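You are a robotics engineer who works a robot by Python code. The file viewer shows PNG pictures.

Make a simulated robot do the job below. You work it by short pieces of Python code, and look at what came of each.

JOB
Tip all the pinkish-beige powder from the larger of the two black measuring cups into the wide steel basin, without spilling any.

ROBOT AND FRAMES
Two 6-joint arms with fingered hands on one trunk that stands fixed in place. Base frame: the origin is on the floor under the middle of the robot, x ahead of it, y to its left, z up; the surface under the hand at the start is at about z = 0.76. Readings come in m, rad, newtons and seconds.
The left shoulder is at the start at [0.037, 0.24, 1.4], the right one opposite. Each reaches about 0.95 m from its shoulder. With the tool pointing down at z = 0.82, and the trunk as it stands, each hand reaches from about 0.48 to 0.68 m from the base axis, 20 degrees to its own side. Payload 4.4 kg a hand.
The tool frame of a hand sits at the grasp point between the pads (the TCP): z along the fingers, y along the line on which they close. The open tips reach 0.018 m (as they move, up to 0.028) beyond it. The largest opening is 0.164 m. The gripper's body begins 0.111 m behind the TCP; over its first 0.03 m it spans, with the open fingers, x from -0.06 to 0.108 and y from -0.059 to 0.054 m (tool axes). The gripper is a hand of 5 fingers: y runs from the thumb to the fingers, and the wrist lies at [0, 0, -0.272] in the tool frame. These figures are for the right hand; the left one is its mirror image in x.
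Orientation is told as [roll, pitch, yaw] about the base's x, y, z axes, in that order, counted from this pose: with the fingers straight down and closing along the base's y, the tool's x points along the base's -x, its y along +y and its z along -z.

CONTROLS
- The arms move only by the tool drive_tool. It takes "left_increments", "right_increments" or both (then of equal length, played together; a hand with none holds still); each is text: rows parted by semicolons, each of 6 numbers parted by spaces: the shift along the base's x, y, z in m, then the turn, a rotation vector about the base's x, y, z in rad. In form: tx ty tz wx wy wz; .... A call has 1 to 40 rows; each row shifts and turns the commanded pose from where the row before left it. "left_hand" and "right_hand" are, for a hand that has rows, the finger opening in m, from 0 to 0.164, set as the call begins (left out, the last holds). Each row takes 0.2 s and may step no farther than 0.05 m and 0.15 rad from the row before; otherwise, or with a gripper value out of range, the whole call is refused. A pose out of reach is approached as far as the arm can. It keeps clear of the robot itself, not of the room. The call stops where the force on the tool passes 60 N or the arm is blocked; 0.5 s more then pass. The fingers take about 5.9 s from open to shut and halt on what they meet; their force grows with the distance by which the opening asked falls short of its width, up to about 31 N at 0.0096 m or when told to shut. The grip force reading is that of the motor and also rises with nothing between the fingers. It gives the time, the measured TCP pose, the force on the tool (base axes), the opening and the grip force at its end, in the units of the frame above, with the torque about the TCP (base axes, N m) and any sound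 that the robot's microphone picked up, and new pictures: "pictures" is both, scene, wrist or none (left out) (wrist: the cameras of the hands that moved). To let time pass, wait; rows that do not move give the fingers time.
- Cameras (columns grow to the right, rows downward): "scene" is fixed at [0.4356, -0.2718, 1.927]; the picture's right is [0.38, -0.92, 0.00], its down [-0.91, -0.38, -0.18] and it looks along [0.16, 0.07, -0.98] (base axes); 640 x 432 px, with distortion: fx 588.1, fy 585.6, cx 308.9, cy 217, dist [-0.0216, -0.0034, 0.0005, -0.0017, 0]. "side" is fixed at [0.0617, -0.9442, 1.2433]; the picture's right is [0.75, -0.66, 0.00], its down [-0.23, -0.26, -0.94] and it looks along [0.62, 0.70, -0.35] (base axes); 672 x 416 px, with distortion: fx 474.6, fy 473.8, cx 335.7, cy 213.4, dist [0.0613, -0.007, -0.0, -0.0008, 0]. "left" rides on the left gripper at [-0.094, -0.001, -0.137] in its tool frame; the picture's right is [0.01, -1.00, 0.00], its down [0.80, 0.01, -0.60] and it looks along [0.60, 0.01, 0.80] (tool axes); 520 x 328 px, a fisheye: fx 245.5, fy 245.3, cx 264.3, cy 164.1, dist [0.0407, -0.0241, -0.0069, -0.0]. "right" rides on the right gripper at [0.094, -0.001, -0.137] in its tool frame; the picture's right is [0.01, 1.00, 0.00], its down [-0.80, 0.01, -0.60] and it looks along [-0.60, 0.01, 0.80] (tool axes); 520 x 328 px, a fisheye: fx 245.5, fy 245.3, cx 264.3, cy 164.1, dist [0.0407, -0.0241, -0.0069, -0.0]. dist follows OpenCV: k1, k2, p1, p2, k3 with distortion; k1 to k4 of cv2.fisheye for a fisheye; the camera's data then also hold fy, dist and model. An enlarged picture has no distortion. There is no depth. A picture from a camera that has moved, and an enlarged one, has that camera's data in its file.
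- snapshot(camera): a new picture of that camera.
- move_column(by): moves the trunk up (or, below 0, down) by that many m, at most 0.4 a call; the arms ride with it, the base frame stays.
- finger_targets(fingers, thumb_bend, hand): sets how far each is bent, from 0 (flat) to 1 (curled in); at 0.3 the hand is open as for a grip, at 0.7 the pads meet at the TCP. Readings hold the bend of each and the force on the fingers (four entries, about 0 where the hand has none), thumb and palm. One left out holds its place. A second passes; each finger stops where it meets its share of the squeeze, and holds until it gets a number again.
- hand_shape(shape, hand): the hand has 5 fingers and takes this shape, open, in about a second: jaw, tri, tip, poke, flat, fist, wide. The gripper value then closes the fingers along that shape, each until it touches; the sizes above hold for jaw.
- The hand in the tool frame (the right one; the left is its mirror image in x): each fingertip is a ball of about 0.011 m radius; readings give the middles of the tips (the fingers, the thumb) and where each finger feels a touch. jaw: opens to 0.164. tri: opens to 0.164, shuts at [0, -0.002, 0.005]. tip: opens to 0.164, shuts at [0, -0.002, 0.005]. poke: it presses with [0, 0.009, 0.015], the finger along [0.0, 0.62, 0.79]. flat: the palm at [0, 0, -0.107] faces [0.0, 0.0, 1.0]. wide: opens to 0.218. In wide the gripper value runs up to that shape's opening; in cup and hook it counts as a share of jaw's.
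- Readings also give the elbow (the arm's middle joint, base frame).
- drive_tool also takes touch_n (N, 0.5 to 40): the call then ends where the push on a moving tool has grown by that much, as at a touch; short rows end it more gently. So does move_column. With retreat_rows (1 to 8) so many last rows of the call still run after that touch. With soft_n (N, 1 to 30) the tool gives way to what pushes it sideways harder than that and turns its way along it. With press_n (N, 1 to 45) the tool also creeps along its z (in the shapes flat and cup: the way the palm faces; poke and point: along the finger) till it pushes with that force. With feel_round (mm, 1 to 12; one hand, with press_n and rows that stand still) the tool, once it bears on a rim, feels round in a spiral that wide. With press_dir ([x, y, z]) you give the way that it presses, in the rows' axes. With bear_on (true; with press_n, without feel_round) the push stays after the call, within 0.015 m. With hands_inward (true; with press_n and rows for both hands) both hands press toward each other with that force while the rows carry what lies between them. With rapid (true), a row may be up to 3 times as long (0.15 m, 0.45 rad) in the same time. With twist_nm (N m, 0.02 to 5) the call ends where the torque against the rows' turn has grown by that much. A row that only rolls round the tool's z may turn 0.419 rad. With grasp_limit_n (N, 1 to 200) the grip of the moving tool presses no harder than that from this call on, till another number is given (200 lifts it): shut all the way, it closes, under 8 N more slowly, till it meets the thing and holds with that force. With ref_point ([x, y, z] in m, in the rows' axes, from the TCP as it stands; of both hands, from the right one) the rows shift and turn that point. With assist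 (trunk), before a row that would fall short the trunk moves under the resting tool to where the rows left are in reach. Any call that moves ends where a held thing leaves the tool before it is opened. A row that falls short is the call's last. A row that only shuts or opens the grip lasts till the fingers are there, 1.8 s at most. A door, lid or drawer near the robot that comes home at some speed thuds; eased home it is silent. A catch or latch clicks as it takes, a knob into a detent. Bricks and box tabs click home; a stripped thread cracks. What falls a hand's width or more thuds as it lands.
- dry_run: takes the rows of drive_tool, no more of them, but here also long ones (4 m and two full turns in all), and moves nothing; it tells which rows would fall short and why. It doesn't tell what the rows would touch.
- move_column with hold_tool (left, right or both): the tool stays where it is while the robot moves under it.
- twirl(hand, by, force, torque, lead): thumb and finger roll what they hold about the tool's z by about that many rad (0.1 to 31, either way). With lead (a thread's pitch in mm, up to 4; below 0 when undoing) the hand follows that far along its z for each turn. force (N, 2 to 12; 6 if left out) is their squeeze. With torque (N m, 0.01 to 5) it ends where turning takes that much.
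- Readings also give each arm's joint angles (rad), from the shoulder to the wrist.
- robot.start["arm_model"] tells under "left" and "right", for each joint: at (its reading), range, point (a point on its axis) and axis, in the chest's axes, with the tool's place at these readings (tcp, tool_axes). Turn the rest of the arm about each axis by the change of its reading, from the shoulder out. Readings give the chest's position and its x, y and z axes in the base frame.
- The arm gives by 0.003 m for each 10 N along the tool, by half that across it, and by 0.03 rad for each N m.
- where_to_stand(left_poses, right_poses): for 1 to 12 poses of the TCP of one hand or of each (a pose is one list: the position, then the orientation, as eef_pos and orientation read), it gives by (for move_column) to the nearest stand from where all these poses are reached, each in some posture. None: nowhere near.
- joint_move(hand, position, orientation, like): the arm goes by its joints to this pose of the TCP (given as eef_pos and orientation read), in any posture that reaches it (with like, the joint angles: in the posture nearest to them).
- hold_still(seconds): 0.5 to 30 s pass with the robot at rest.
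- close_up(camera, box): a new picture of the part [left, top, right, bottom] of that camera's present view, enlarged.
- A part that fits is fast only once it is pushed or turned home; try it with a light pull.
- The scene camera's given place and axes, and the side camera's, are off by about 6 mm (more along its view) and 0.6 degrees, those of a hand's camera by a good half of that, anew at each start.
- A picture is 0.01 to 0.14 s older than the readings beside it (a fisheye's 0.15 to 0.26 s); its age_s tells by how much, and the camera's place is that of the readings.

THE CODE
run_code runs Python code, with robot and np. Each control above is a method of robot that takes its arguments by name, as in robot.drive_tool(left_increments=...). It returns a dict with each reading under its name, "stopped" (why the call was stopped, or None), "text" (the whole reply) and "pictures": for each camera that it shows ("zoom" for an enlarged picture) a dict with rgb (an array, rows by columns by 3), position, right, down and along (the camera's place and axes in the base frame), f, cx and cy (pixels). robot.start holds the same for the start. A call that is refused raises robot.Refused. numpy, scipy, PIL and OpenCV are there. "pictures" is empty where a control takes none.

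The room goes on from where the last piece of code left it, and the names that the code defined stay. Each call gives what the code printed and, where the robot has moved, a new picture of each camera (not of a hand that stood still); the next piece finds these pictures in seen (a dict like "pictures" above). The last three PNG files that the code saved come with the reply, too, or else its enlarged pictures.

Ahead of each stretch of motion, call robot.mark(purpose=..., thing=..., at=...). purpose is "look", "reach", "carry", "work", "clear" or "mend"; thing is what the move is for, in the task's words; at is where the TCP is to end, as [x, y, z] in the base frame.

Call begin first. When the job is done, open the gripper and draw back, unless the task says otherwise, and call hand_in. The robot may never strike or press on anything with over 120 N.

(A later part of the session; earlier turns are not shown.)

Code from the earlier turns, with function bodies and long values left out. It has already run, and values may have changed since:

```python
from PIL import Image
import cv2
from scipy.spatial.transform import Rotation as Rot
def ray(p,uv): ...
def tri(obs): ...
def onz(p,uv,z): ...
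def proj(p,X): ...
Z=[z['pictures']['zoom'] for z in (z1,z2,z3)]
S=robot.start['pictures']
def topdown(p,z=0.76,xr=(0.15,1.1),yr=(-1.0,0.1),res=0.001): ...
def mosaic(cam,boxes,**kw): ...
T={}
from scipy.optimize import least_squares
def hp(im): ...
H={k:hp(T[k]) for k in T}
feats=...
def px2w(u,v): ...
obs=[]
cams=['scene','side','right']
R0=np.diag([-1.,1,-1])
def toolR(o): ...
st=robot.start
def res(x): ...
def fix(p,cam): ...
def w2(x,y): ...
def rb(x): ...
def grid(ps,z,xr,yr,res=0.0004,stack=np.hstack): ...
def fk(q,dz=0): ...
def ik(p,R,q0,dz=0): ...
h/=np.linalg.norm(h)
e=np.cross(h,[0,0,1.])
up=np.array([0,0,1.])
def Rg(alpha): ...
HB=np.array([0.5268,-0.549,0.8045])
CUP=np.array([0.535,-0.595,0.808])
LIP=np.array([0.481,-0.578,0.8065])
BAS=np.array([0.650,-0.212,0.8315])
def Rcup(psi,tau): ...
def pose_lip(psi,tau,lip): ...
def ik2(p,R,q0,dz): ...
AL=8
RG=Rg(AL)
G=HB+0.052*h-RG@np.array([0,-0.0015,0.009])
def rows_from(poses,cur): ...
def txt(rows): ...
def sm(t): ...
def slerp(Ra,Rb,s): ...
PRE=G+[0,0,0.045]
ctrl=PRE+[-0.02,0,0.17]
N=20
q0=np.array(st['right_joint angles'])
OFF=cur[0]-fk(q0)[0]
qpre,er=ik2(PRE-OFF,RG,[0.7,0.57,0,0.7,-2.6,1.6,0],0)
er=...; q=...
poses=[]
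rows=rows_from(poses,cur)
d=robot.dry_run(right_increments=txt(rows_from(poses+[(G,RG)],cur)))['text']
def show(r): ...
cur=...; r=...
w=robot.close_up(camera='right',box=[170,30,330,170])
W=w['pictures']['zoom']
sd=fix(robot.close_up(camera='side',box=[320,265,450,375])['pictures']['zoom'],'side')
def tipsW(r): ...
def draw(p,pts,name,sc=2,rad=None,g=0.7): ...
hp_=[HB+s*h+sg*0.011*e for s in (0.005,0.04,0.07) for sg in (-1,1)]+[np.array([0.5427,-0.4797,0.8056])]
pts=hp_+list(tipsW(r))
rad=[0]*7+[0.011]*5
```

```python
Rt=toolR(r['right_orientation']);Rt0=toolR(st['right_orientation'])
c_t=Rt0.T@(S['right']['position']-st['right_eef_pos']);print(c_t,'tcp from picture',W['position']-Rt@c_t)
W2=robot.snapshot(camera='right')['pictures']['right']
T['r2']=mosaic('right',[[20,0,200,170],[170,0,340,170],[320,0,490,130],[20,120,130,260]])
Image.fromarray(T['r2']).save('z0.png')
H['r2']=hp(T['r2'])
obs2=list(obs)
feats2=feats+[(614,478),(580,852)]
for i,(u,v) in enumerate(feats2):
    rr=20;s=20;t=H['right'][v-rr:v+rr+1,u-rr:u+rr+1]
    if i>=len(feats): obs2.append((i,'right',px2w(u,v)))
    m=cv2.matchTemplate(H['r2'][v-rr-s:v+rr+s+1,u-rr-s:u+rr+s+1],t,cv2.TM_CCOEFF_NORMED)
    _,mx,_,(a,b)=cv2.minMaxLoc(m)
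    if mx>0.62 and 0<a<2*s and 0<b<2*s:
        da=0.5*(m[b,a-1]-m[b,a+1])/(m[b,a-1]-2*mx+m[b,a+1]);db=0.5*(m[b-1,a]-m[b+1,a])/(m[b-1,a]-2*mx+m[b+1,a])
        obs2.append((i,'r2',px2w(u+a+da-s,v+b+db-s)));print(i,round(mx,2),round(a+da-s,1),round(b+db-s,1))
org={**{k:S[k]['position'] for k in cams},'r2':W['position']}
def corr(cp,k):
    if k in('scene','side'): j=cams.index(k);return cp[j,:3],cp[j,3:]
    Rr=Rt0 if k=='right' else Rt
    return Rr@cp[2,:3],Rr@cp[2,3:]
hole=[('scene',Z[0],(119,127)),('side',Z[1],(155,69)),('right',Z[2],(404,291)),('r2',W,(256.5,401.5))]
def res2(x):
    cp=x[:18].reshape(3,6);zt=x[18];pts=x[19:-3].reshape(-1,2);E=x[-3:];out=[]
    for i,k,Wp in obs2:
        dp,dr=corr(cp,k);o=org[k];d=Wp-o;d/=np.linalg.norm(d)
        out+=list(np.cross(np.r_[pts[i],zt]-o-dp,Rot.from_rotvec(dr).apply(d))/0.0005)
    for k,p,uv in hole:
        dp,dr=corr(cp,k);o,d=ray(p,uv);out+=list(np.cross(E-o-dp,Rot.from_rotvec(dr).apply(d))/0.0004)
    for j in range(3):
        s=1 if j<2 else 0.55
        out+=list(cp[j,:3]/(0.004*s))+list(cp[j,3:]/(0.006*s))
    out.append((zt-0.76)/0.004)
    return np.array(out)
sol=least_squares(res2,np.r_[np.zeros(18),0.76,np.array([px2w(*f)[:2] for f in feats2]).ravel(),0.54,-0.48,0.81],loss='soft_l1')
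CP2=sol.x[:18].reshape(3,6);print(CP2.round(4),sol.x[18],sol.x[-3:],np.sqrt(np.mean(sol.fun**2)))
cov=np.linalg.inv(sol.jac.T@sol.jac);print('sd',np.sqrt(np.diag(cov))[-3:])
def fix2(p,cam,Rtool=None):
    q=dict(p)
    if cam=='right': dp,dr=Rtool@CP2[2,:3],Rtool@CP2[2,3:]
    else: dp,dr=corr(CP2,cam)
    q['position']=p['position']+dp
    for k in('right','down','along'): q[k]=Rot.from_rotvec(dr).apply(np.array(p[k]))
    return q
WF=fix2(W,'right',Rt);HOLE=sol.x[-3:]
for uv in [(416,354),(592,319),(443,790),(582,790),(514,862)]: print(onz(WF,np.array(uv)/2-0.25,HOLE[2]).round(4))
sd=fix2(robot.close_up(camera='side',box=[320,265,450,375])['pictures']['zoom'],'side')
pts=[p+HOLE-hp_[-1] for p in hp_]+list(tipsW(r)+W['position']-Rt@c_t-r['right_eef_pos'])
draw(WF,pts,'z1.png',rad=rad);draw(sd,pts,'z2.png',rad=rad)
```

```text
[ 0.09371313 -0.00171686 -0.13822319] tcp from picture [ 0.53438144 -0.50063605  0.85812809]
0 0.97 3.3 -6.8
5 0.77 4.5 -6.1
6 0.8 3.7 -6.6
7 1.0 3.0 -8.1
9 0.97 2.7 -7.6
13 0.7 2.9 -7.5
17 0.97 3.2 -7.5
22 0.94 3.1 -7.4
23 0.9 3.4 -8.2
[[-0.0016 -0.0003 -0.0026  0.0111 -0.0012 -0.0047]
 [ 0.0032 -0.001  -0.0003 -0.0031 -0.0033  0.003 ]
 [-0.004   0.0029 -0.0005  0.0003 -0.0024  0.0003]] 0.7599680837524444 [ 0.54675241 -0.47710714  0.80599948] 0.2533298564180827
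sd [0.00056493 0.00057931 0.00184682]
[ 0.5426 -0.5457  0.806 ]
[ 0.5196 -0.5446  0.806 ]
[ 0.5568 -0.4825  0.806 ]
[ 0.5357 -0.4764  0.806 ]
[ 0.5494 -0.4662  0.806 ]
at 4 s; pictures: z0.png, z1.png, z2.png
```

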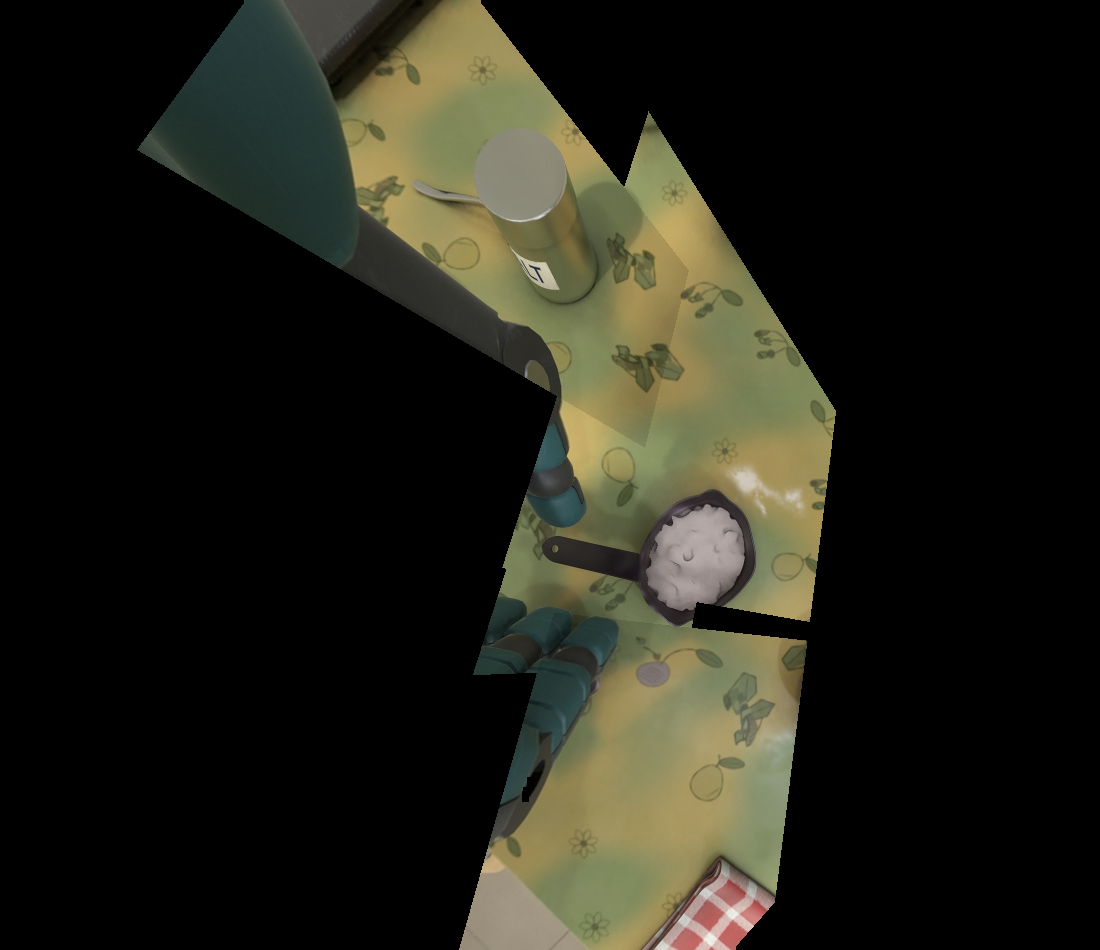

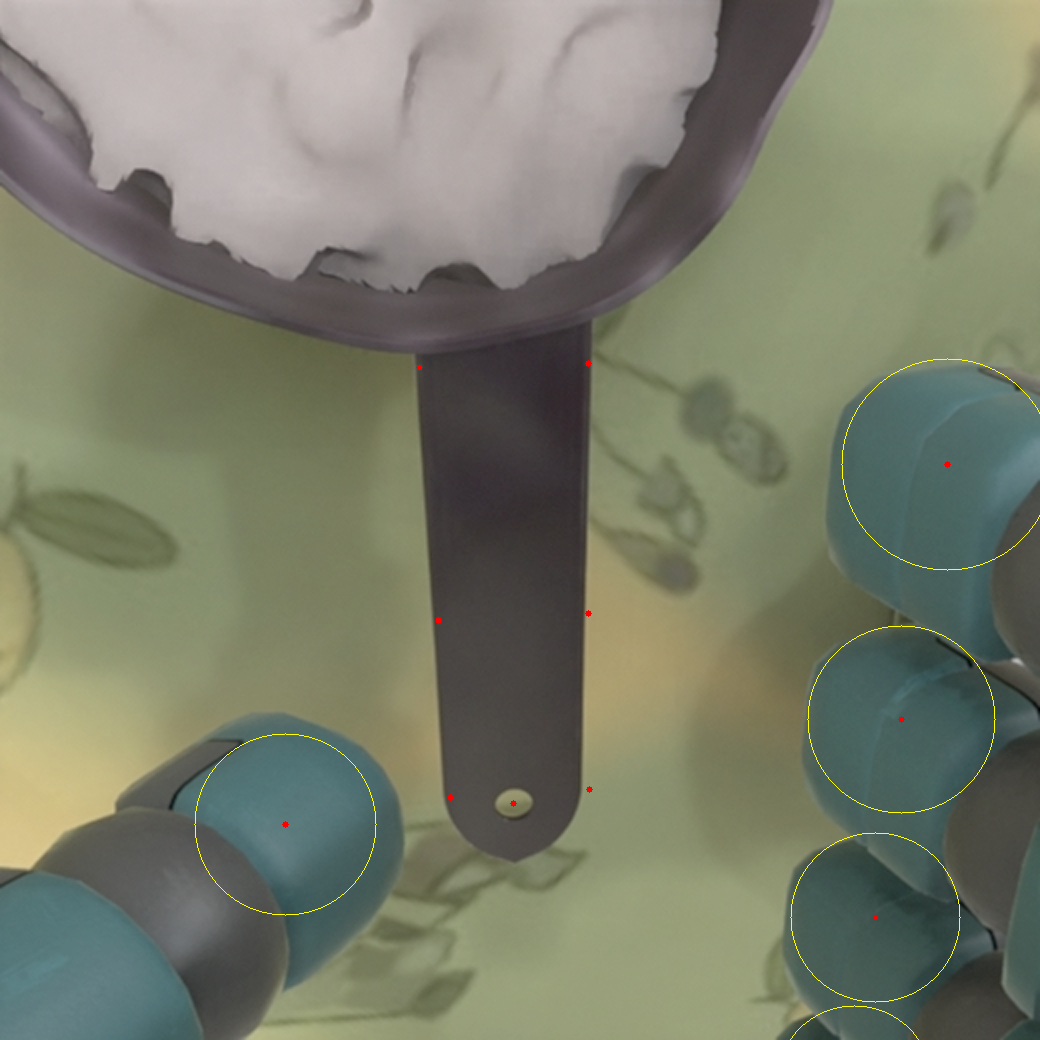

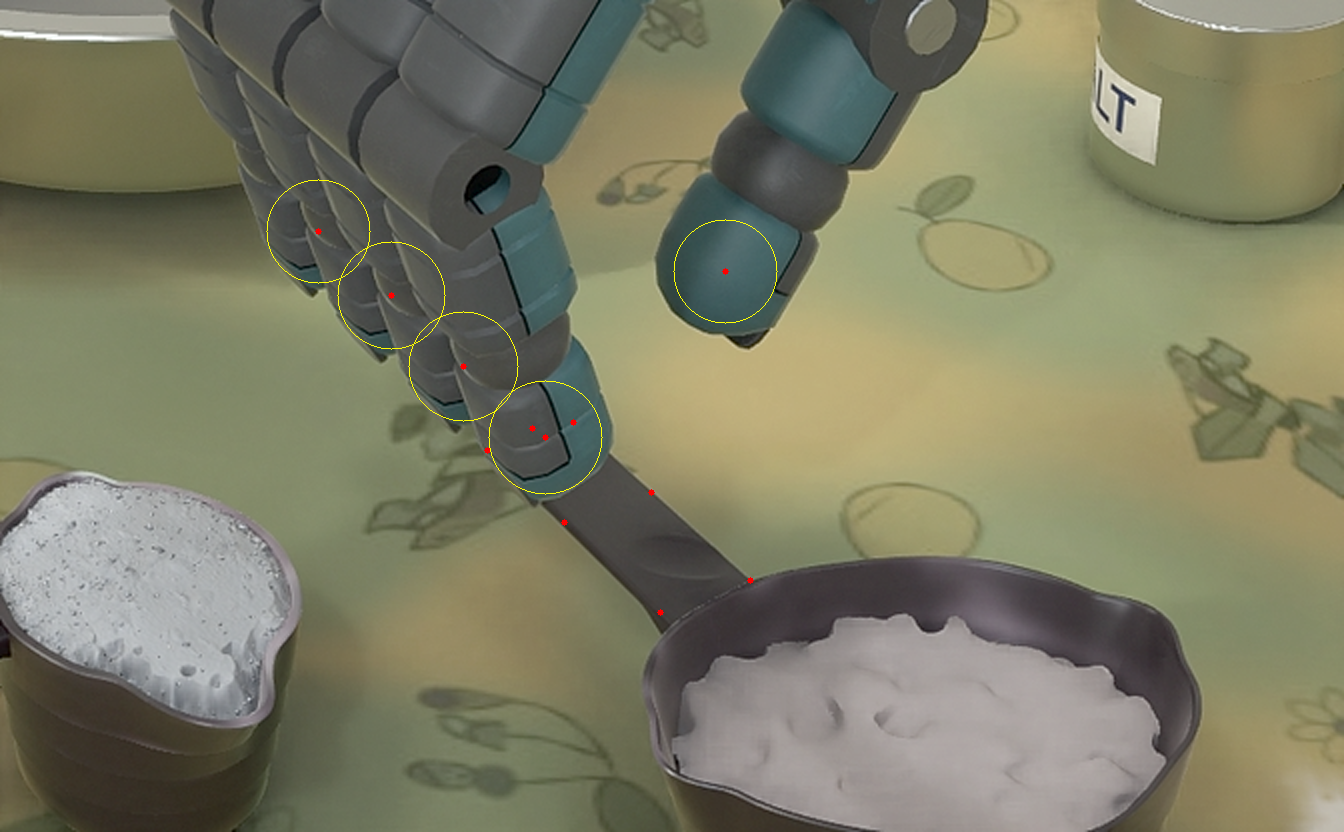

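```python
SH=np.array([0.004,0.0028,0.0003])
HB=np.array([0.5311,-0.5452,0.8027]);CUP=CUP+SH;LIP=LIP+SH;BAS=BAS+SH
h=np.array([np.sin(np.radians(13)),np.cos(np.radians(13)),0]);e=np.cross(h,up)
RG=Rg(AL);G=HB+0.051*h-RG@np.array([0,0,0.0048]);print(G)
def meas(r): return np.array(r['right_eef_pos']),toolR(r['right_orientation'])
m=meas(r)
poses=[(m[0]+(G-m[0])*sm(i/6),slerp(m[1],RG,sm(i/6))) for i in range(1,7)]
rows=rows_from(poses,m)
d=robot.dry_run(right_increments=txt(rows))['text'];print(d)
if d.startswith('every row'):
    robot.mark(purpose='reach',thing='larger black measuring cup',at=G.tolist())
    r=robot.drive_tool(right_increments=txt(rows));show(r)
    WF=fix2(robot.close_up(camera='right',box=[170,40,350,220])['pictures']['zoom'],'right',meas(r)[1])
    sd=fix2(robot.close_up(camera='side',box=[320,285,460,400])['pictures']['zoom'],'side')
    pts=[HOLE]+list(tipsW(r));rad=[0]+[0.011]*4+[0.014]
    draw(WF,pts,'z0.png',rad=rad);draw(sd,pts,'z1.png',rad=rad)
    print((tipsW(r)-HB)@np.stack([h,e,up],1))
```

```text
[ 0.54322341 -0.4956574   0.80745329]
every row is in reach
right fingertips at the last pose, as now bent (base frame): [[0.496, -0.528, 0.81], [0.502, -0.5, 0.81], [0.509, -0.472, 0.81], [0.515, -0.444, 0.81], [0.576, -0.502, 0.803]]
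stopped None clock 6.5
right_eef_pos [0.5465, -0.4952, 0.8072]
right_orientation [0.142, -0.001, 1.347]
right_contact_force [1.2, 0.1, 0.6]
right_ft_torque [-0.02, 0.03, -0.02]
right_gripper_width 0.0479
right_finger_force 0.1
right_shape jaw
right_bend [0.59, 0.58]
right_finger forces [0.1, 0.0, 0.0, 0.0, 0.0, 0.1]
right_fingertips [[0.0434, 0.0354, 0.0059], [0.0135, 0.0349, 0.0069], [-0.0143, 0.0352, 0.0059], [-0.0431, 0.0358, 0.0058], [0.0003, -0.038, 0.0033]]
right_joint angles [0.737, 0.541, 0.0, 0.456, -2.658, 1.426, -0.099]
right_elbow [0.2879, -0.3903, 1.1993]
chest position [0.011, -0.002, 1.391]
[[ 0.00867271 -0.03198638  0.00362591]
 [ 0.03857471 -0.03172553  0.00259511]
 [ 0.06637305 -0.03196706  0.0036553 ]
 [ 0.09517092 -0.03263605  0.00386801]
 [ 0.05200643  0.04090897 -0.00414497]]
at 6 s; pictures: scene, right, side, z0.png, z1.png
```

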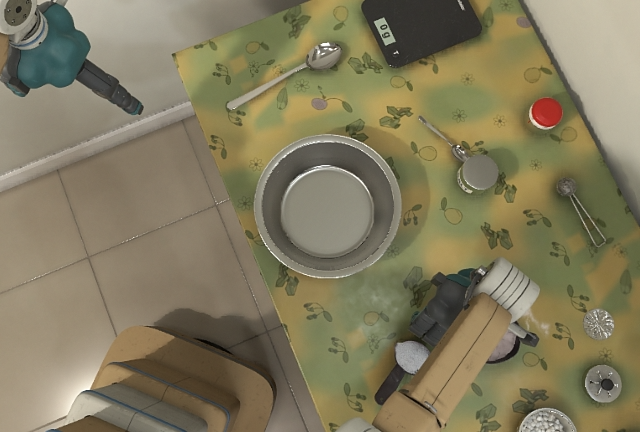

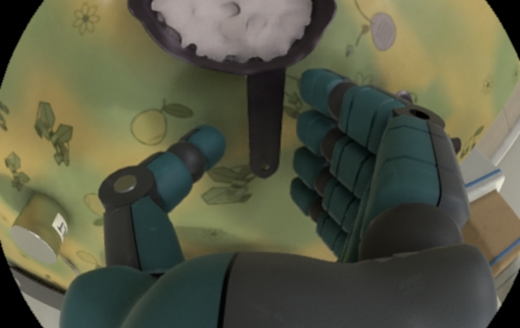

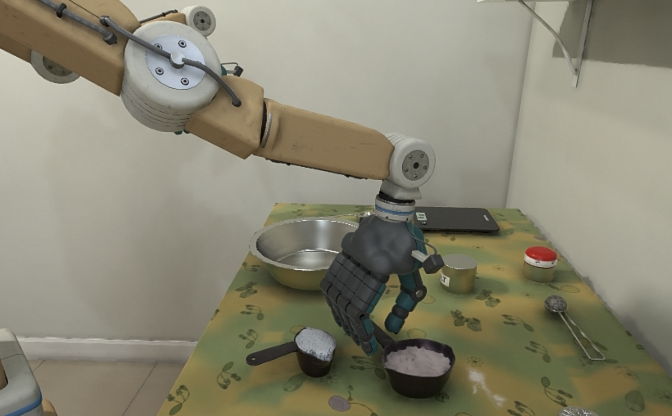

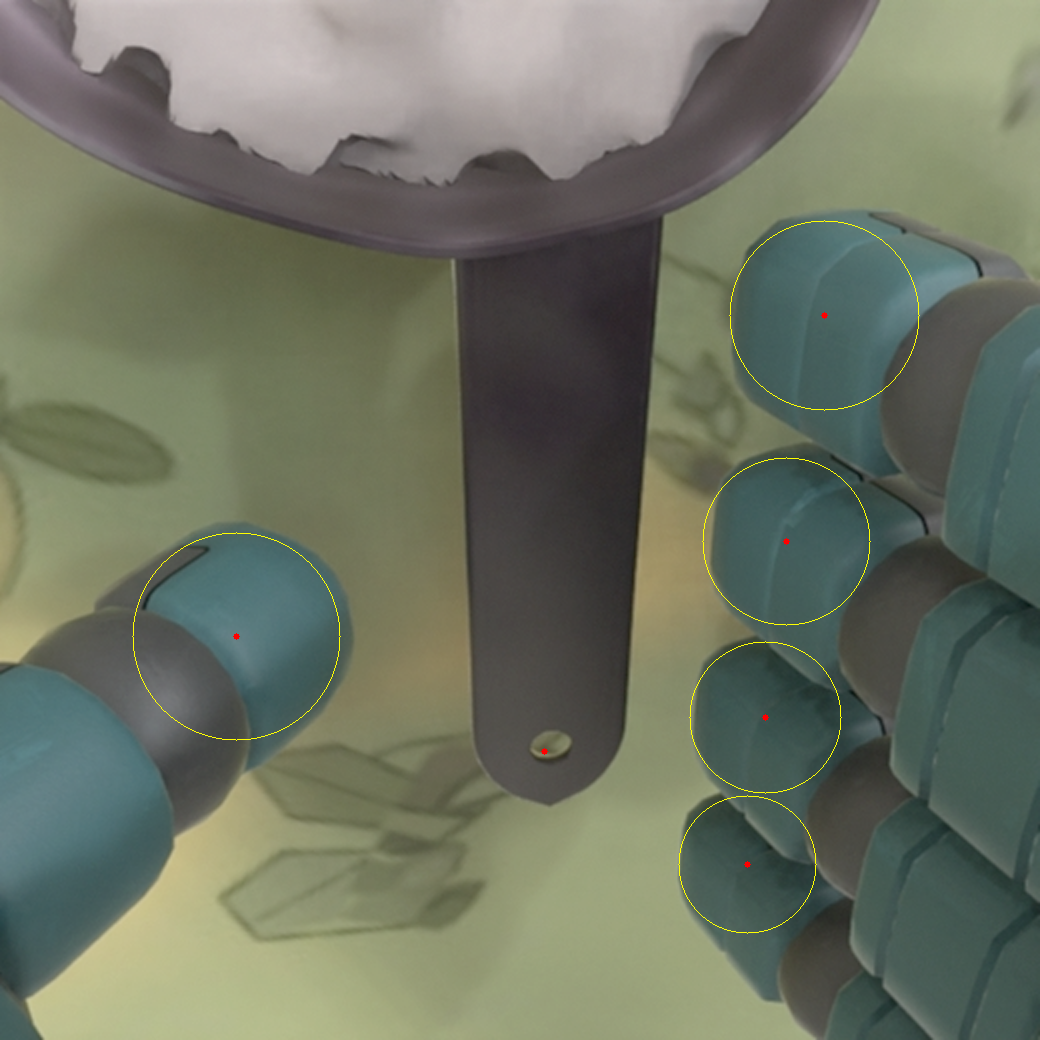

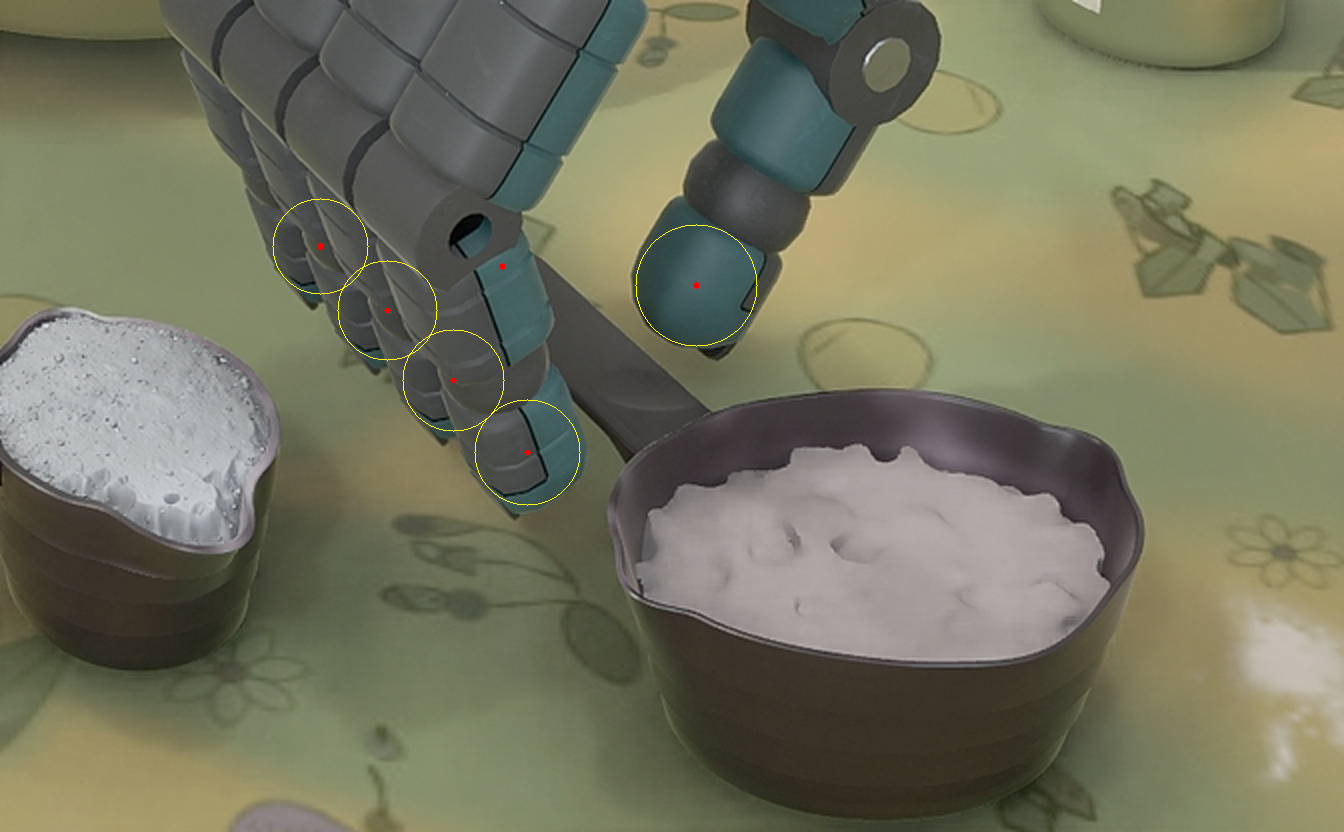

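```python
dlt=-0.0035*e+np.array([0,0,-0.0008])
rows=np.array([np.r_[dlt/2,0,0,0]]*2+[np.zeros(6)]*6)
robot.mark(purpose='reach',thing='larger black measuring cup',at=(meas(r)[0]+dlt).tolist())
r=robot.drive_tool(right_increments=txt(rows),right_hand=0.008);show(r)
def look(r,sbox=[320,285,480,410],wbox=[120,0,380,220]):
    global WF,sd
    WF=fix2(robot.close_up(camera='right',box=wbox)['pictures']['zoom'],'right',meas(r)[1])
    sd=fix2(robot.close_up(camera='side',box=sbox)['pictures']['zoom'],'side')
    draw(WF,[],'z0.png');draw(sd,[],'z1.png')
look(r);WG=WF;rG=r
print((tipsW(r)-HB)@np.stack([h,e,up],1));print(r['text'])
```

```text
stopped None clock 8.6
right_eef_pos [0.54, -0.4948, 0.8071]
right_orientation [0.142, -0.001, 1.346]
right_contact_force [-0.8, 0.6, -0.2]
right_mean force [0.01, 0.1, -0.22]
right_ft_torque [-0.01, -0.01, -0.06]
right_gripper_width 0.0105
right_finger_force 12.3
right_shape jaw
right_bend [0.69, 0.69]
right_finger forces [0.7, 0.4, 0.1, 0.1, 0.9, 0.0]
right_fingertips [[0.043, 0.0125, 0.0045], [0.014, 0.0134, 0.0043], [-0.0151, 0.0135, 0.0046], [-0.0434, 0.0126, 0.0047], [-0.0002, -0.012, 0.0004]]
right_touch [[0.0435, 0.0099, -0.0084], [0.0138, 0.0122, -0.0114], None, None, [0.0026, -0.007, -0.0159]]
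right_joint angles [0.7, 0.543, 0.0, 0.524, -2.653, 1.454, -0.08]
right_elbow [0.2781, -0.3925, 1.1873]
chest position [0.0108, -0.0021, 1.391]
[[ 0.00808584 -0.01558651  0.00167133]
 [ 0.03708363 -0.01650994  0.00202569]
 [ 0.06618354 -0.0167124   0.00177196]
 [ 0.09448552 -0.01589494  0.0015739 ]
 [ 0.0513372   0.00915652  0.00230595]]
clock: 8.6
left_eef_pos: [0.6533, 0.2419, 1.0002]
left_orientation: [0.002, 0.003, -0.001]
left_contact_force: [-0.1, 0.0, -0.4]
left_mean force: [-0.35, 0.07, -0.06]
left_ft_torque: [0.01, 0.01, 0.02]
left_gripper_width: 0.1637
left_finger_force: 0.0
left_shape: jaw
left_bend: [0.3, 0.3]
left_finger forces: [0.1, 0.0, 0.0, 0.1, 0.0, 0.0]
left_fingertips: [[-0.0429, 0.093, 0.0072], [-0.0138, 0.0924, 0.0064], [0.0139, 0.0936, 0.0057], [0.0427, 0.0928, 0.0058], [0.0004, -0.0964, 0.0018]]
left_joint angles: [0.88, 0.239, 0.0, 1.054, 0.276, -1.901, 1.712]
left_elbow: [0.3295, 0.2795, 1.1983]
right_eef_pos: [0.54, -0.4948, 0.8071]
right_orientation: [0.142, -0.001, 1.346]
right_contact_force: [-0.8, 0.6, -0.2]
right_mean force: [0.01, 0.1, -0.22]
right_ft_torque: [-0.01, -0.01, -0.06]
right_gripper_width: 0.0105
right_finger_force: 12.3
right_shape: jaw
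right_bend: [0.69, 0.69]
right_finger forces: [0.7, 0.4, 0.1, 0.1, 0.9, 0.0]
right_fingertips: [[0.043, 0.0125, 0.0045], [0.014, 0.0134, 0.0043], [-0.0151, 0.0135, 0.0046], [-0.0434, 0.0126, 0.0047], [-0.0002, -0.012, 0.0004]]
right_touch: [[0.0435, 0.0099, -0.0084], [0.0138, 0.0122, -0.0114], -, -, [0.0026, -0.007, -0.0159]]
right_joint angles: [0.7, 0.543, 0.0, 0.524, -2.653, 1.454, -0.08]
right_elbow: [0.2781, -0.3925, 1.1873]
right joints allow a turn about the tool's z of: [2.967, -2.793]
trunk travel left (down, up): [-0.644, 0.098]
chest position: [0.0108, -0.0021, 1.391]
chest axes: [[1.0, 0.0, -0.0096], [0.0, 1.0, 0.0016], [0.0096, -0.0016, 1.0]]
at 9 s; pictures: scene, right, side, z0.png, z1.png
```

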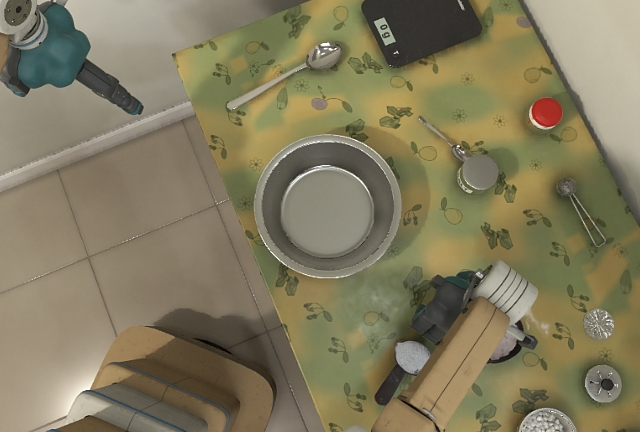

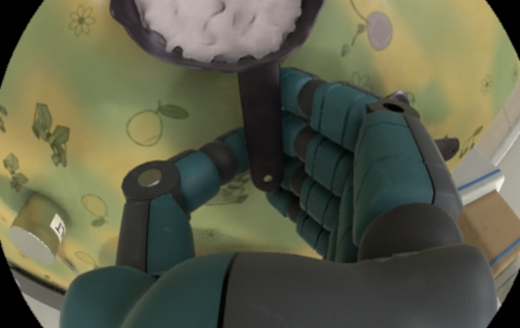

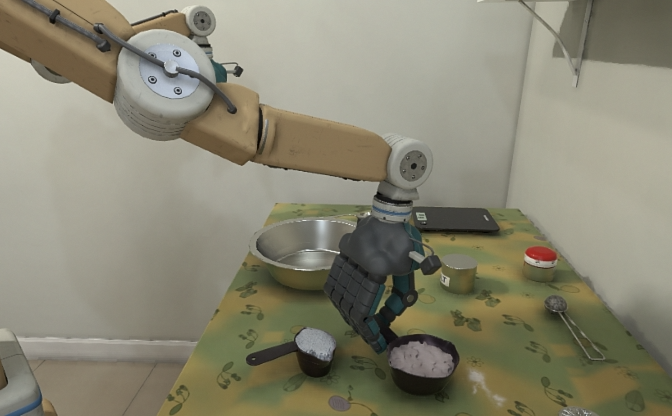

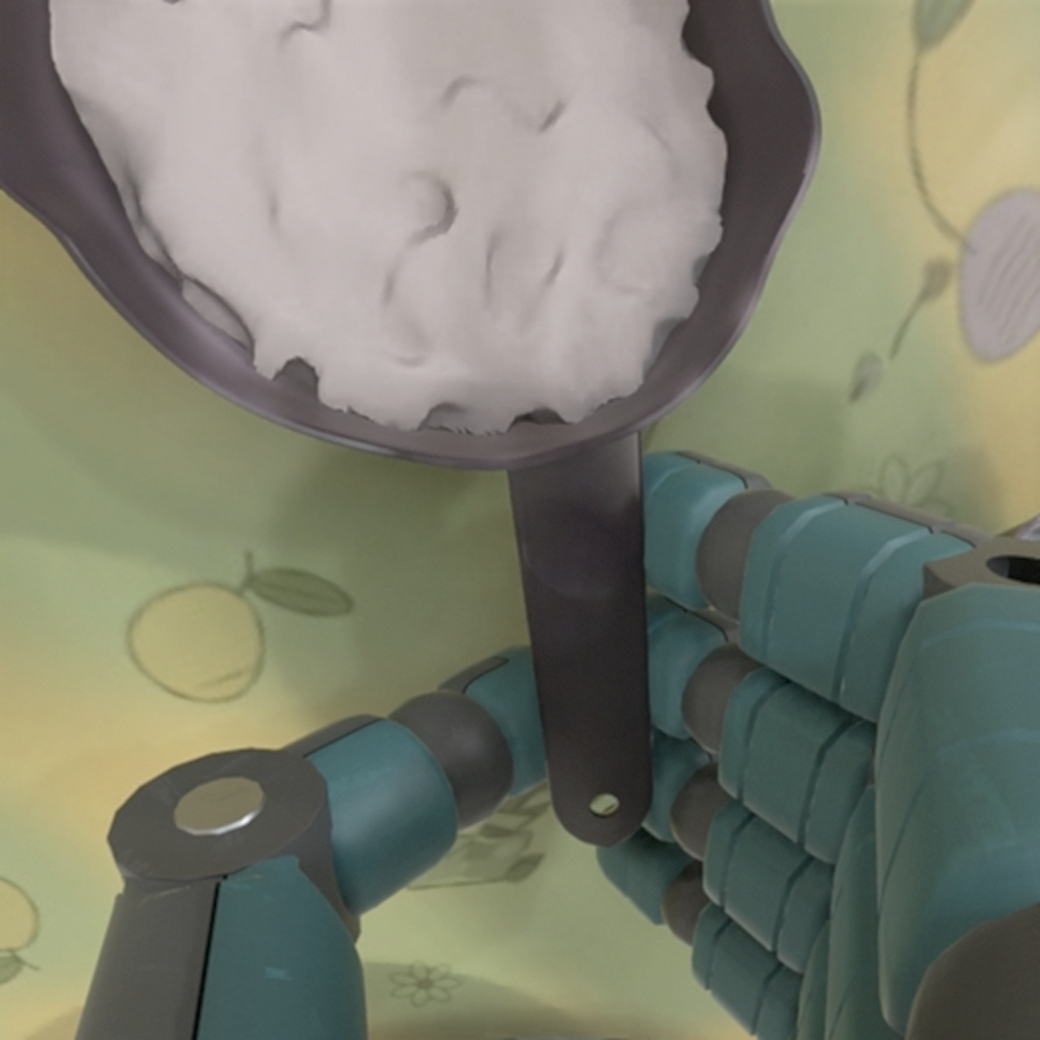

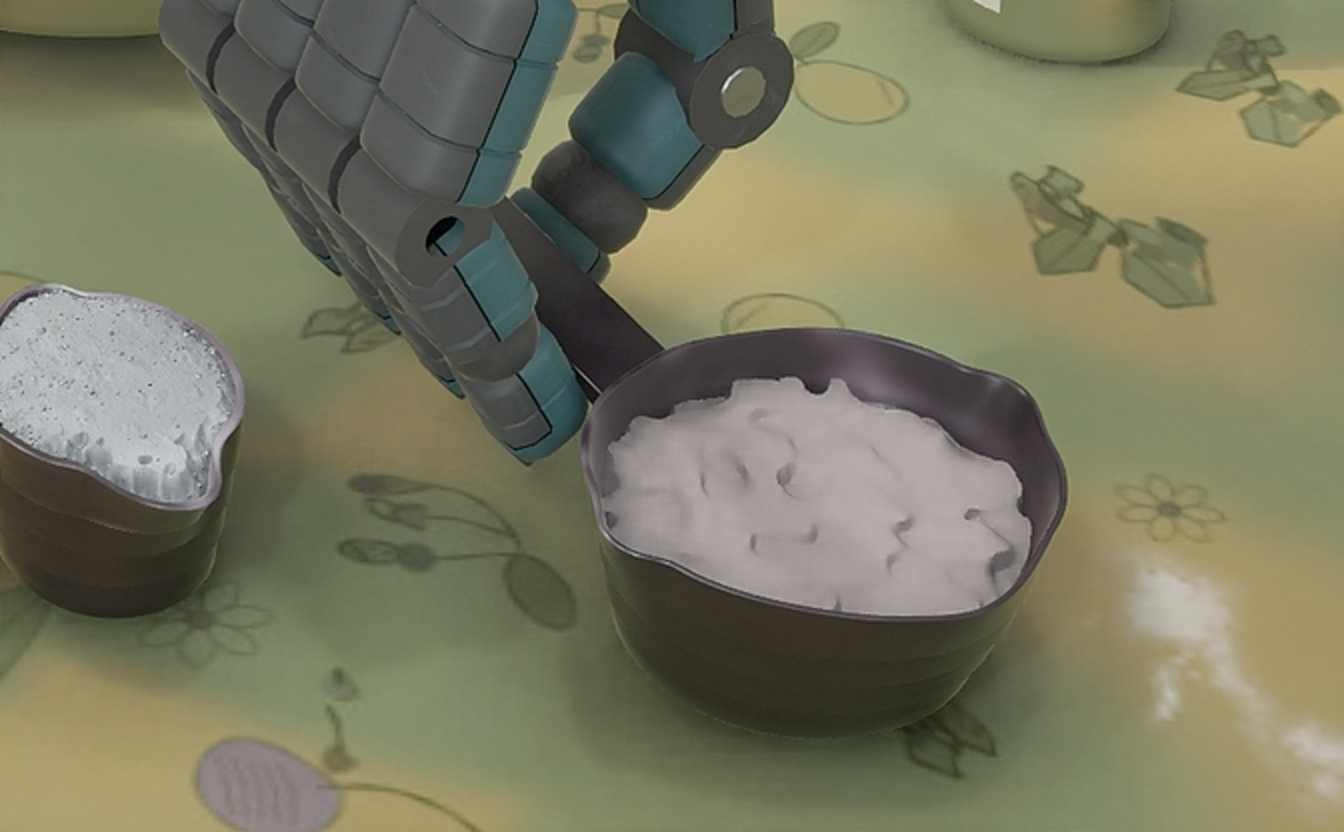

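```python
f=lambda uv:np.array(uv)/2-0.25
for n,a,b in [('rootR',(508,470),(663,348)),('rootL',(641,431),(598,396)),('spoutnear',(819,135),(603,530))]:
    X,er=tri([(WF,f(a)),(sd,f(b))]);print(n,X,er,(X-HB)@np.stack([h,e,up],1))
m=meas(r)
for t in r['right_touch']:
    if t: X=m[0]+m[1]@t;print('touch',X.round(4),((X-HB)@np.stack([h,e,up],1)).round(4))
o,d=ray(WF,f((603,803)))
for z in (0.815,0.82,0.825,0.83):
    X=onz(WF,f((603,803)),z);print(z,((X-HB)@np.stack([h,e,up],1)).round(4),np.linalg.norm(onz(WF,f((552,795)),z)-onz(WF,f((653,785)),z)))
zl=robot.close_up(camera='left',box=[470,130,520,200])['pictures']['zoom'];draw(zl,[],'z0.png',sc=1)
zs=robot.close_up(camera='side',box=[350,300,462,400])['pictures']['zoom'];draw(zs,[],'z1.png')
zs=robot.close_up(camera='right',box=[215,50,325,210])['pictures']['zoom'];draw(zs,[],'z2.png',g=0.5)
```

```text
rootR [ 0.5419 -0.5509  0.8171] [0.0006, 0.0006] [-0.00312444  0.01180542  0.0144    ]
rootL [ 0.5194 -0.5513  0.8151] [0.0002, 0.0002] [-0.00857558 -0.01002793  0.0124    ]
spoutnear [ 0.4878 -0.5825  0.8135] [0.0006, 0.0006] [-0.04608438 -0.03379955  0.0108    ]
touch [ 0.5219 -0.5353  0.8168] [ 0.0076 -0.0112  0.0141]
touch [ 0.5267 -0.5059  0.8201] [ 0.0373 -0.0131  0.0174]
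touch [ 0.5484 -0.4994  0.8218] [0.0485 0.0065 0.0191]
0.815 [ 0.0707 -0.0053  0.0123] 0.02293056191141939
0.82 [ 0.0664 -0.0044  0.0173] 0.022031965759249893
0.825 [ 0.0621 -0.0036  0.0223] 0.02113336960708041
0.83 [ 0.0578 -0.0027  0.0273] 0.020234773454911013
at 9 s; pictures: z0.png, z1.png, z2.png
```

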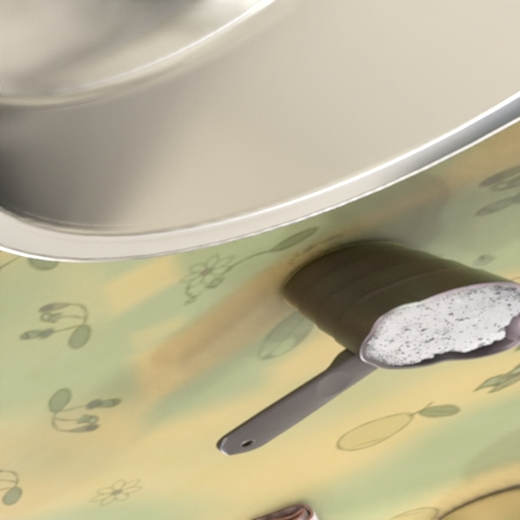

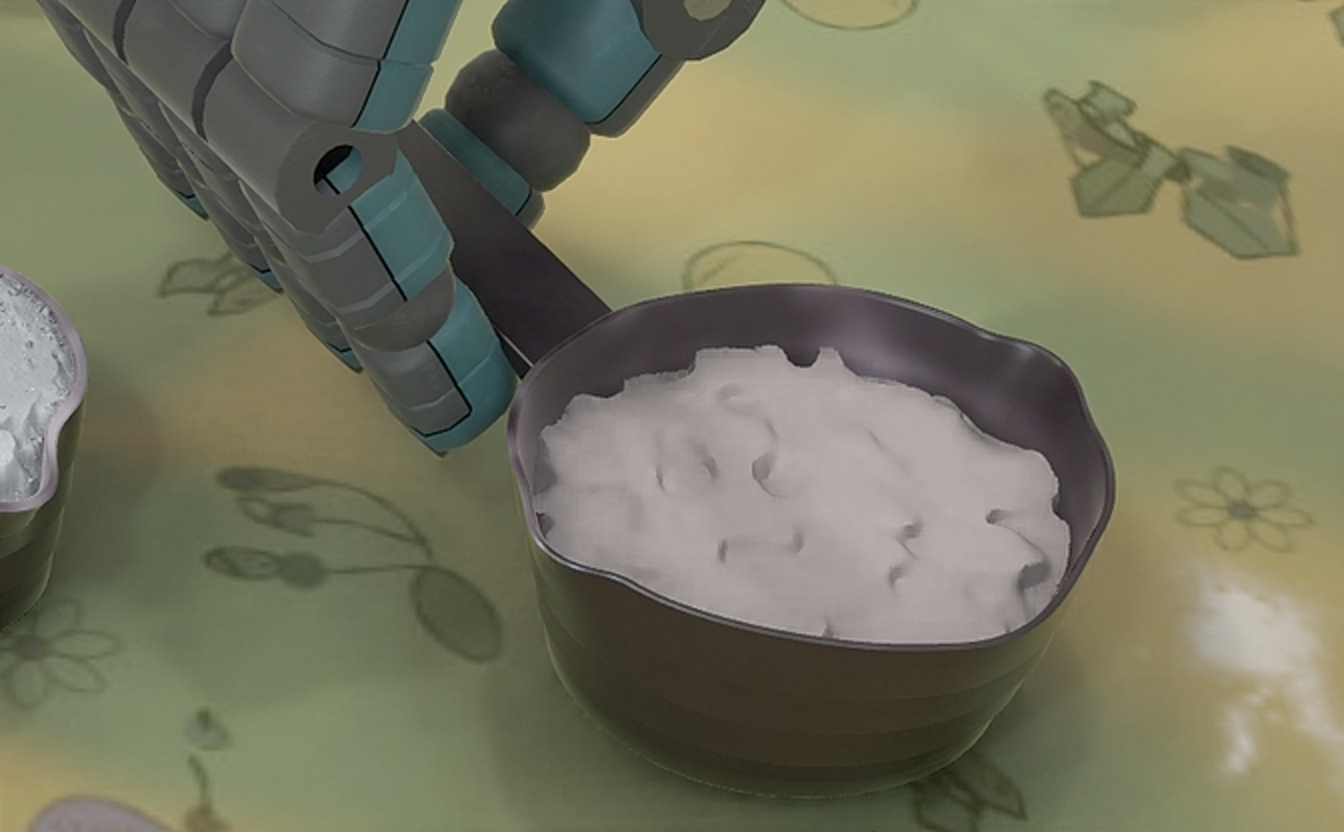

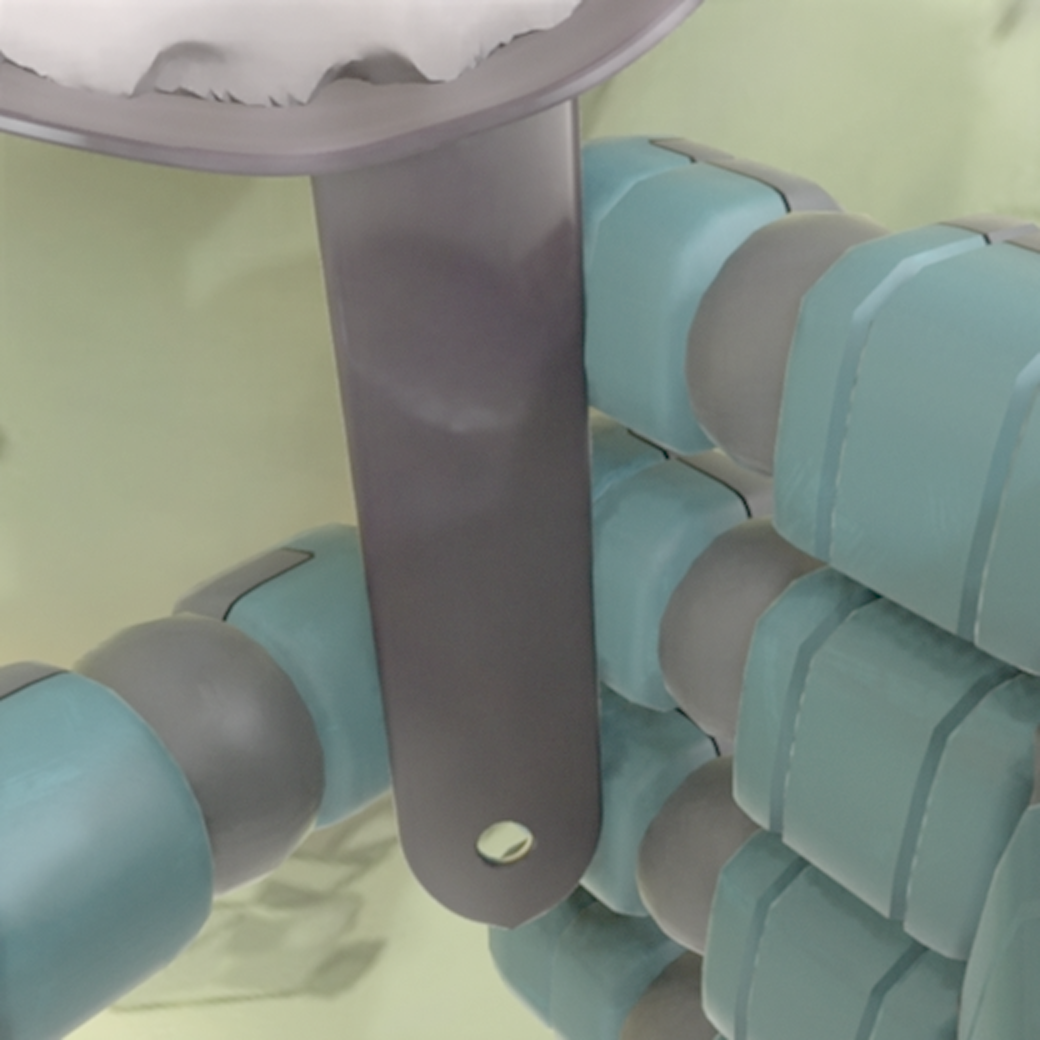

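```python
robot.mark(purpose='mend',thing='larger black measuring cup',at=r['right_eef_pos'])
r=robot.drive_tool(right_increments=txt(np.zeros((1,6))),right_hand=0.046);show(r)
look(r)
```

```text
stopped None clock 10.4
right_eef_pos [0.5399, -0.4947, 0.807]
right_orientation [0.142, -0.001, 1.347]
right_contact_force [-0.5, -0.8, -0.4]
right_mean force [-0.04, 0.12, -0.17]
right_ft_torque [0.0, -0.01, 0.01]
right_gripper_width 0.0461
right_finger_force 0.1
right_shape jaw
right_bend [0.59, 0.59]
right_finger forces [0.0, 0.1, 0.1, 0.1, 0.0, 0.2]
right_fingertips [[0.0429, 0.0345, 0.0062], [0.0137, 0.0344, 0.0056], [-0.0137, 0.0335, 0.0062], [-0.0432, 0.0338, 0.0066], [-0.0003, -0.0367, 0.0034]]
right_joint angles [0.7, 0.543, 0.0, 0.522, -2.653, 1.454, -0.082]
right_elbow [0.2781, -0.3925, 1.1873]
chest position [0.0109, -0.002, 1.391]
at 10 s; pictures: scene, right, side, z0.png, z1.png
```

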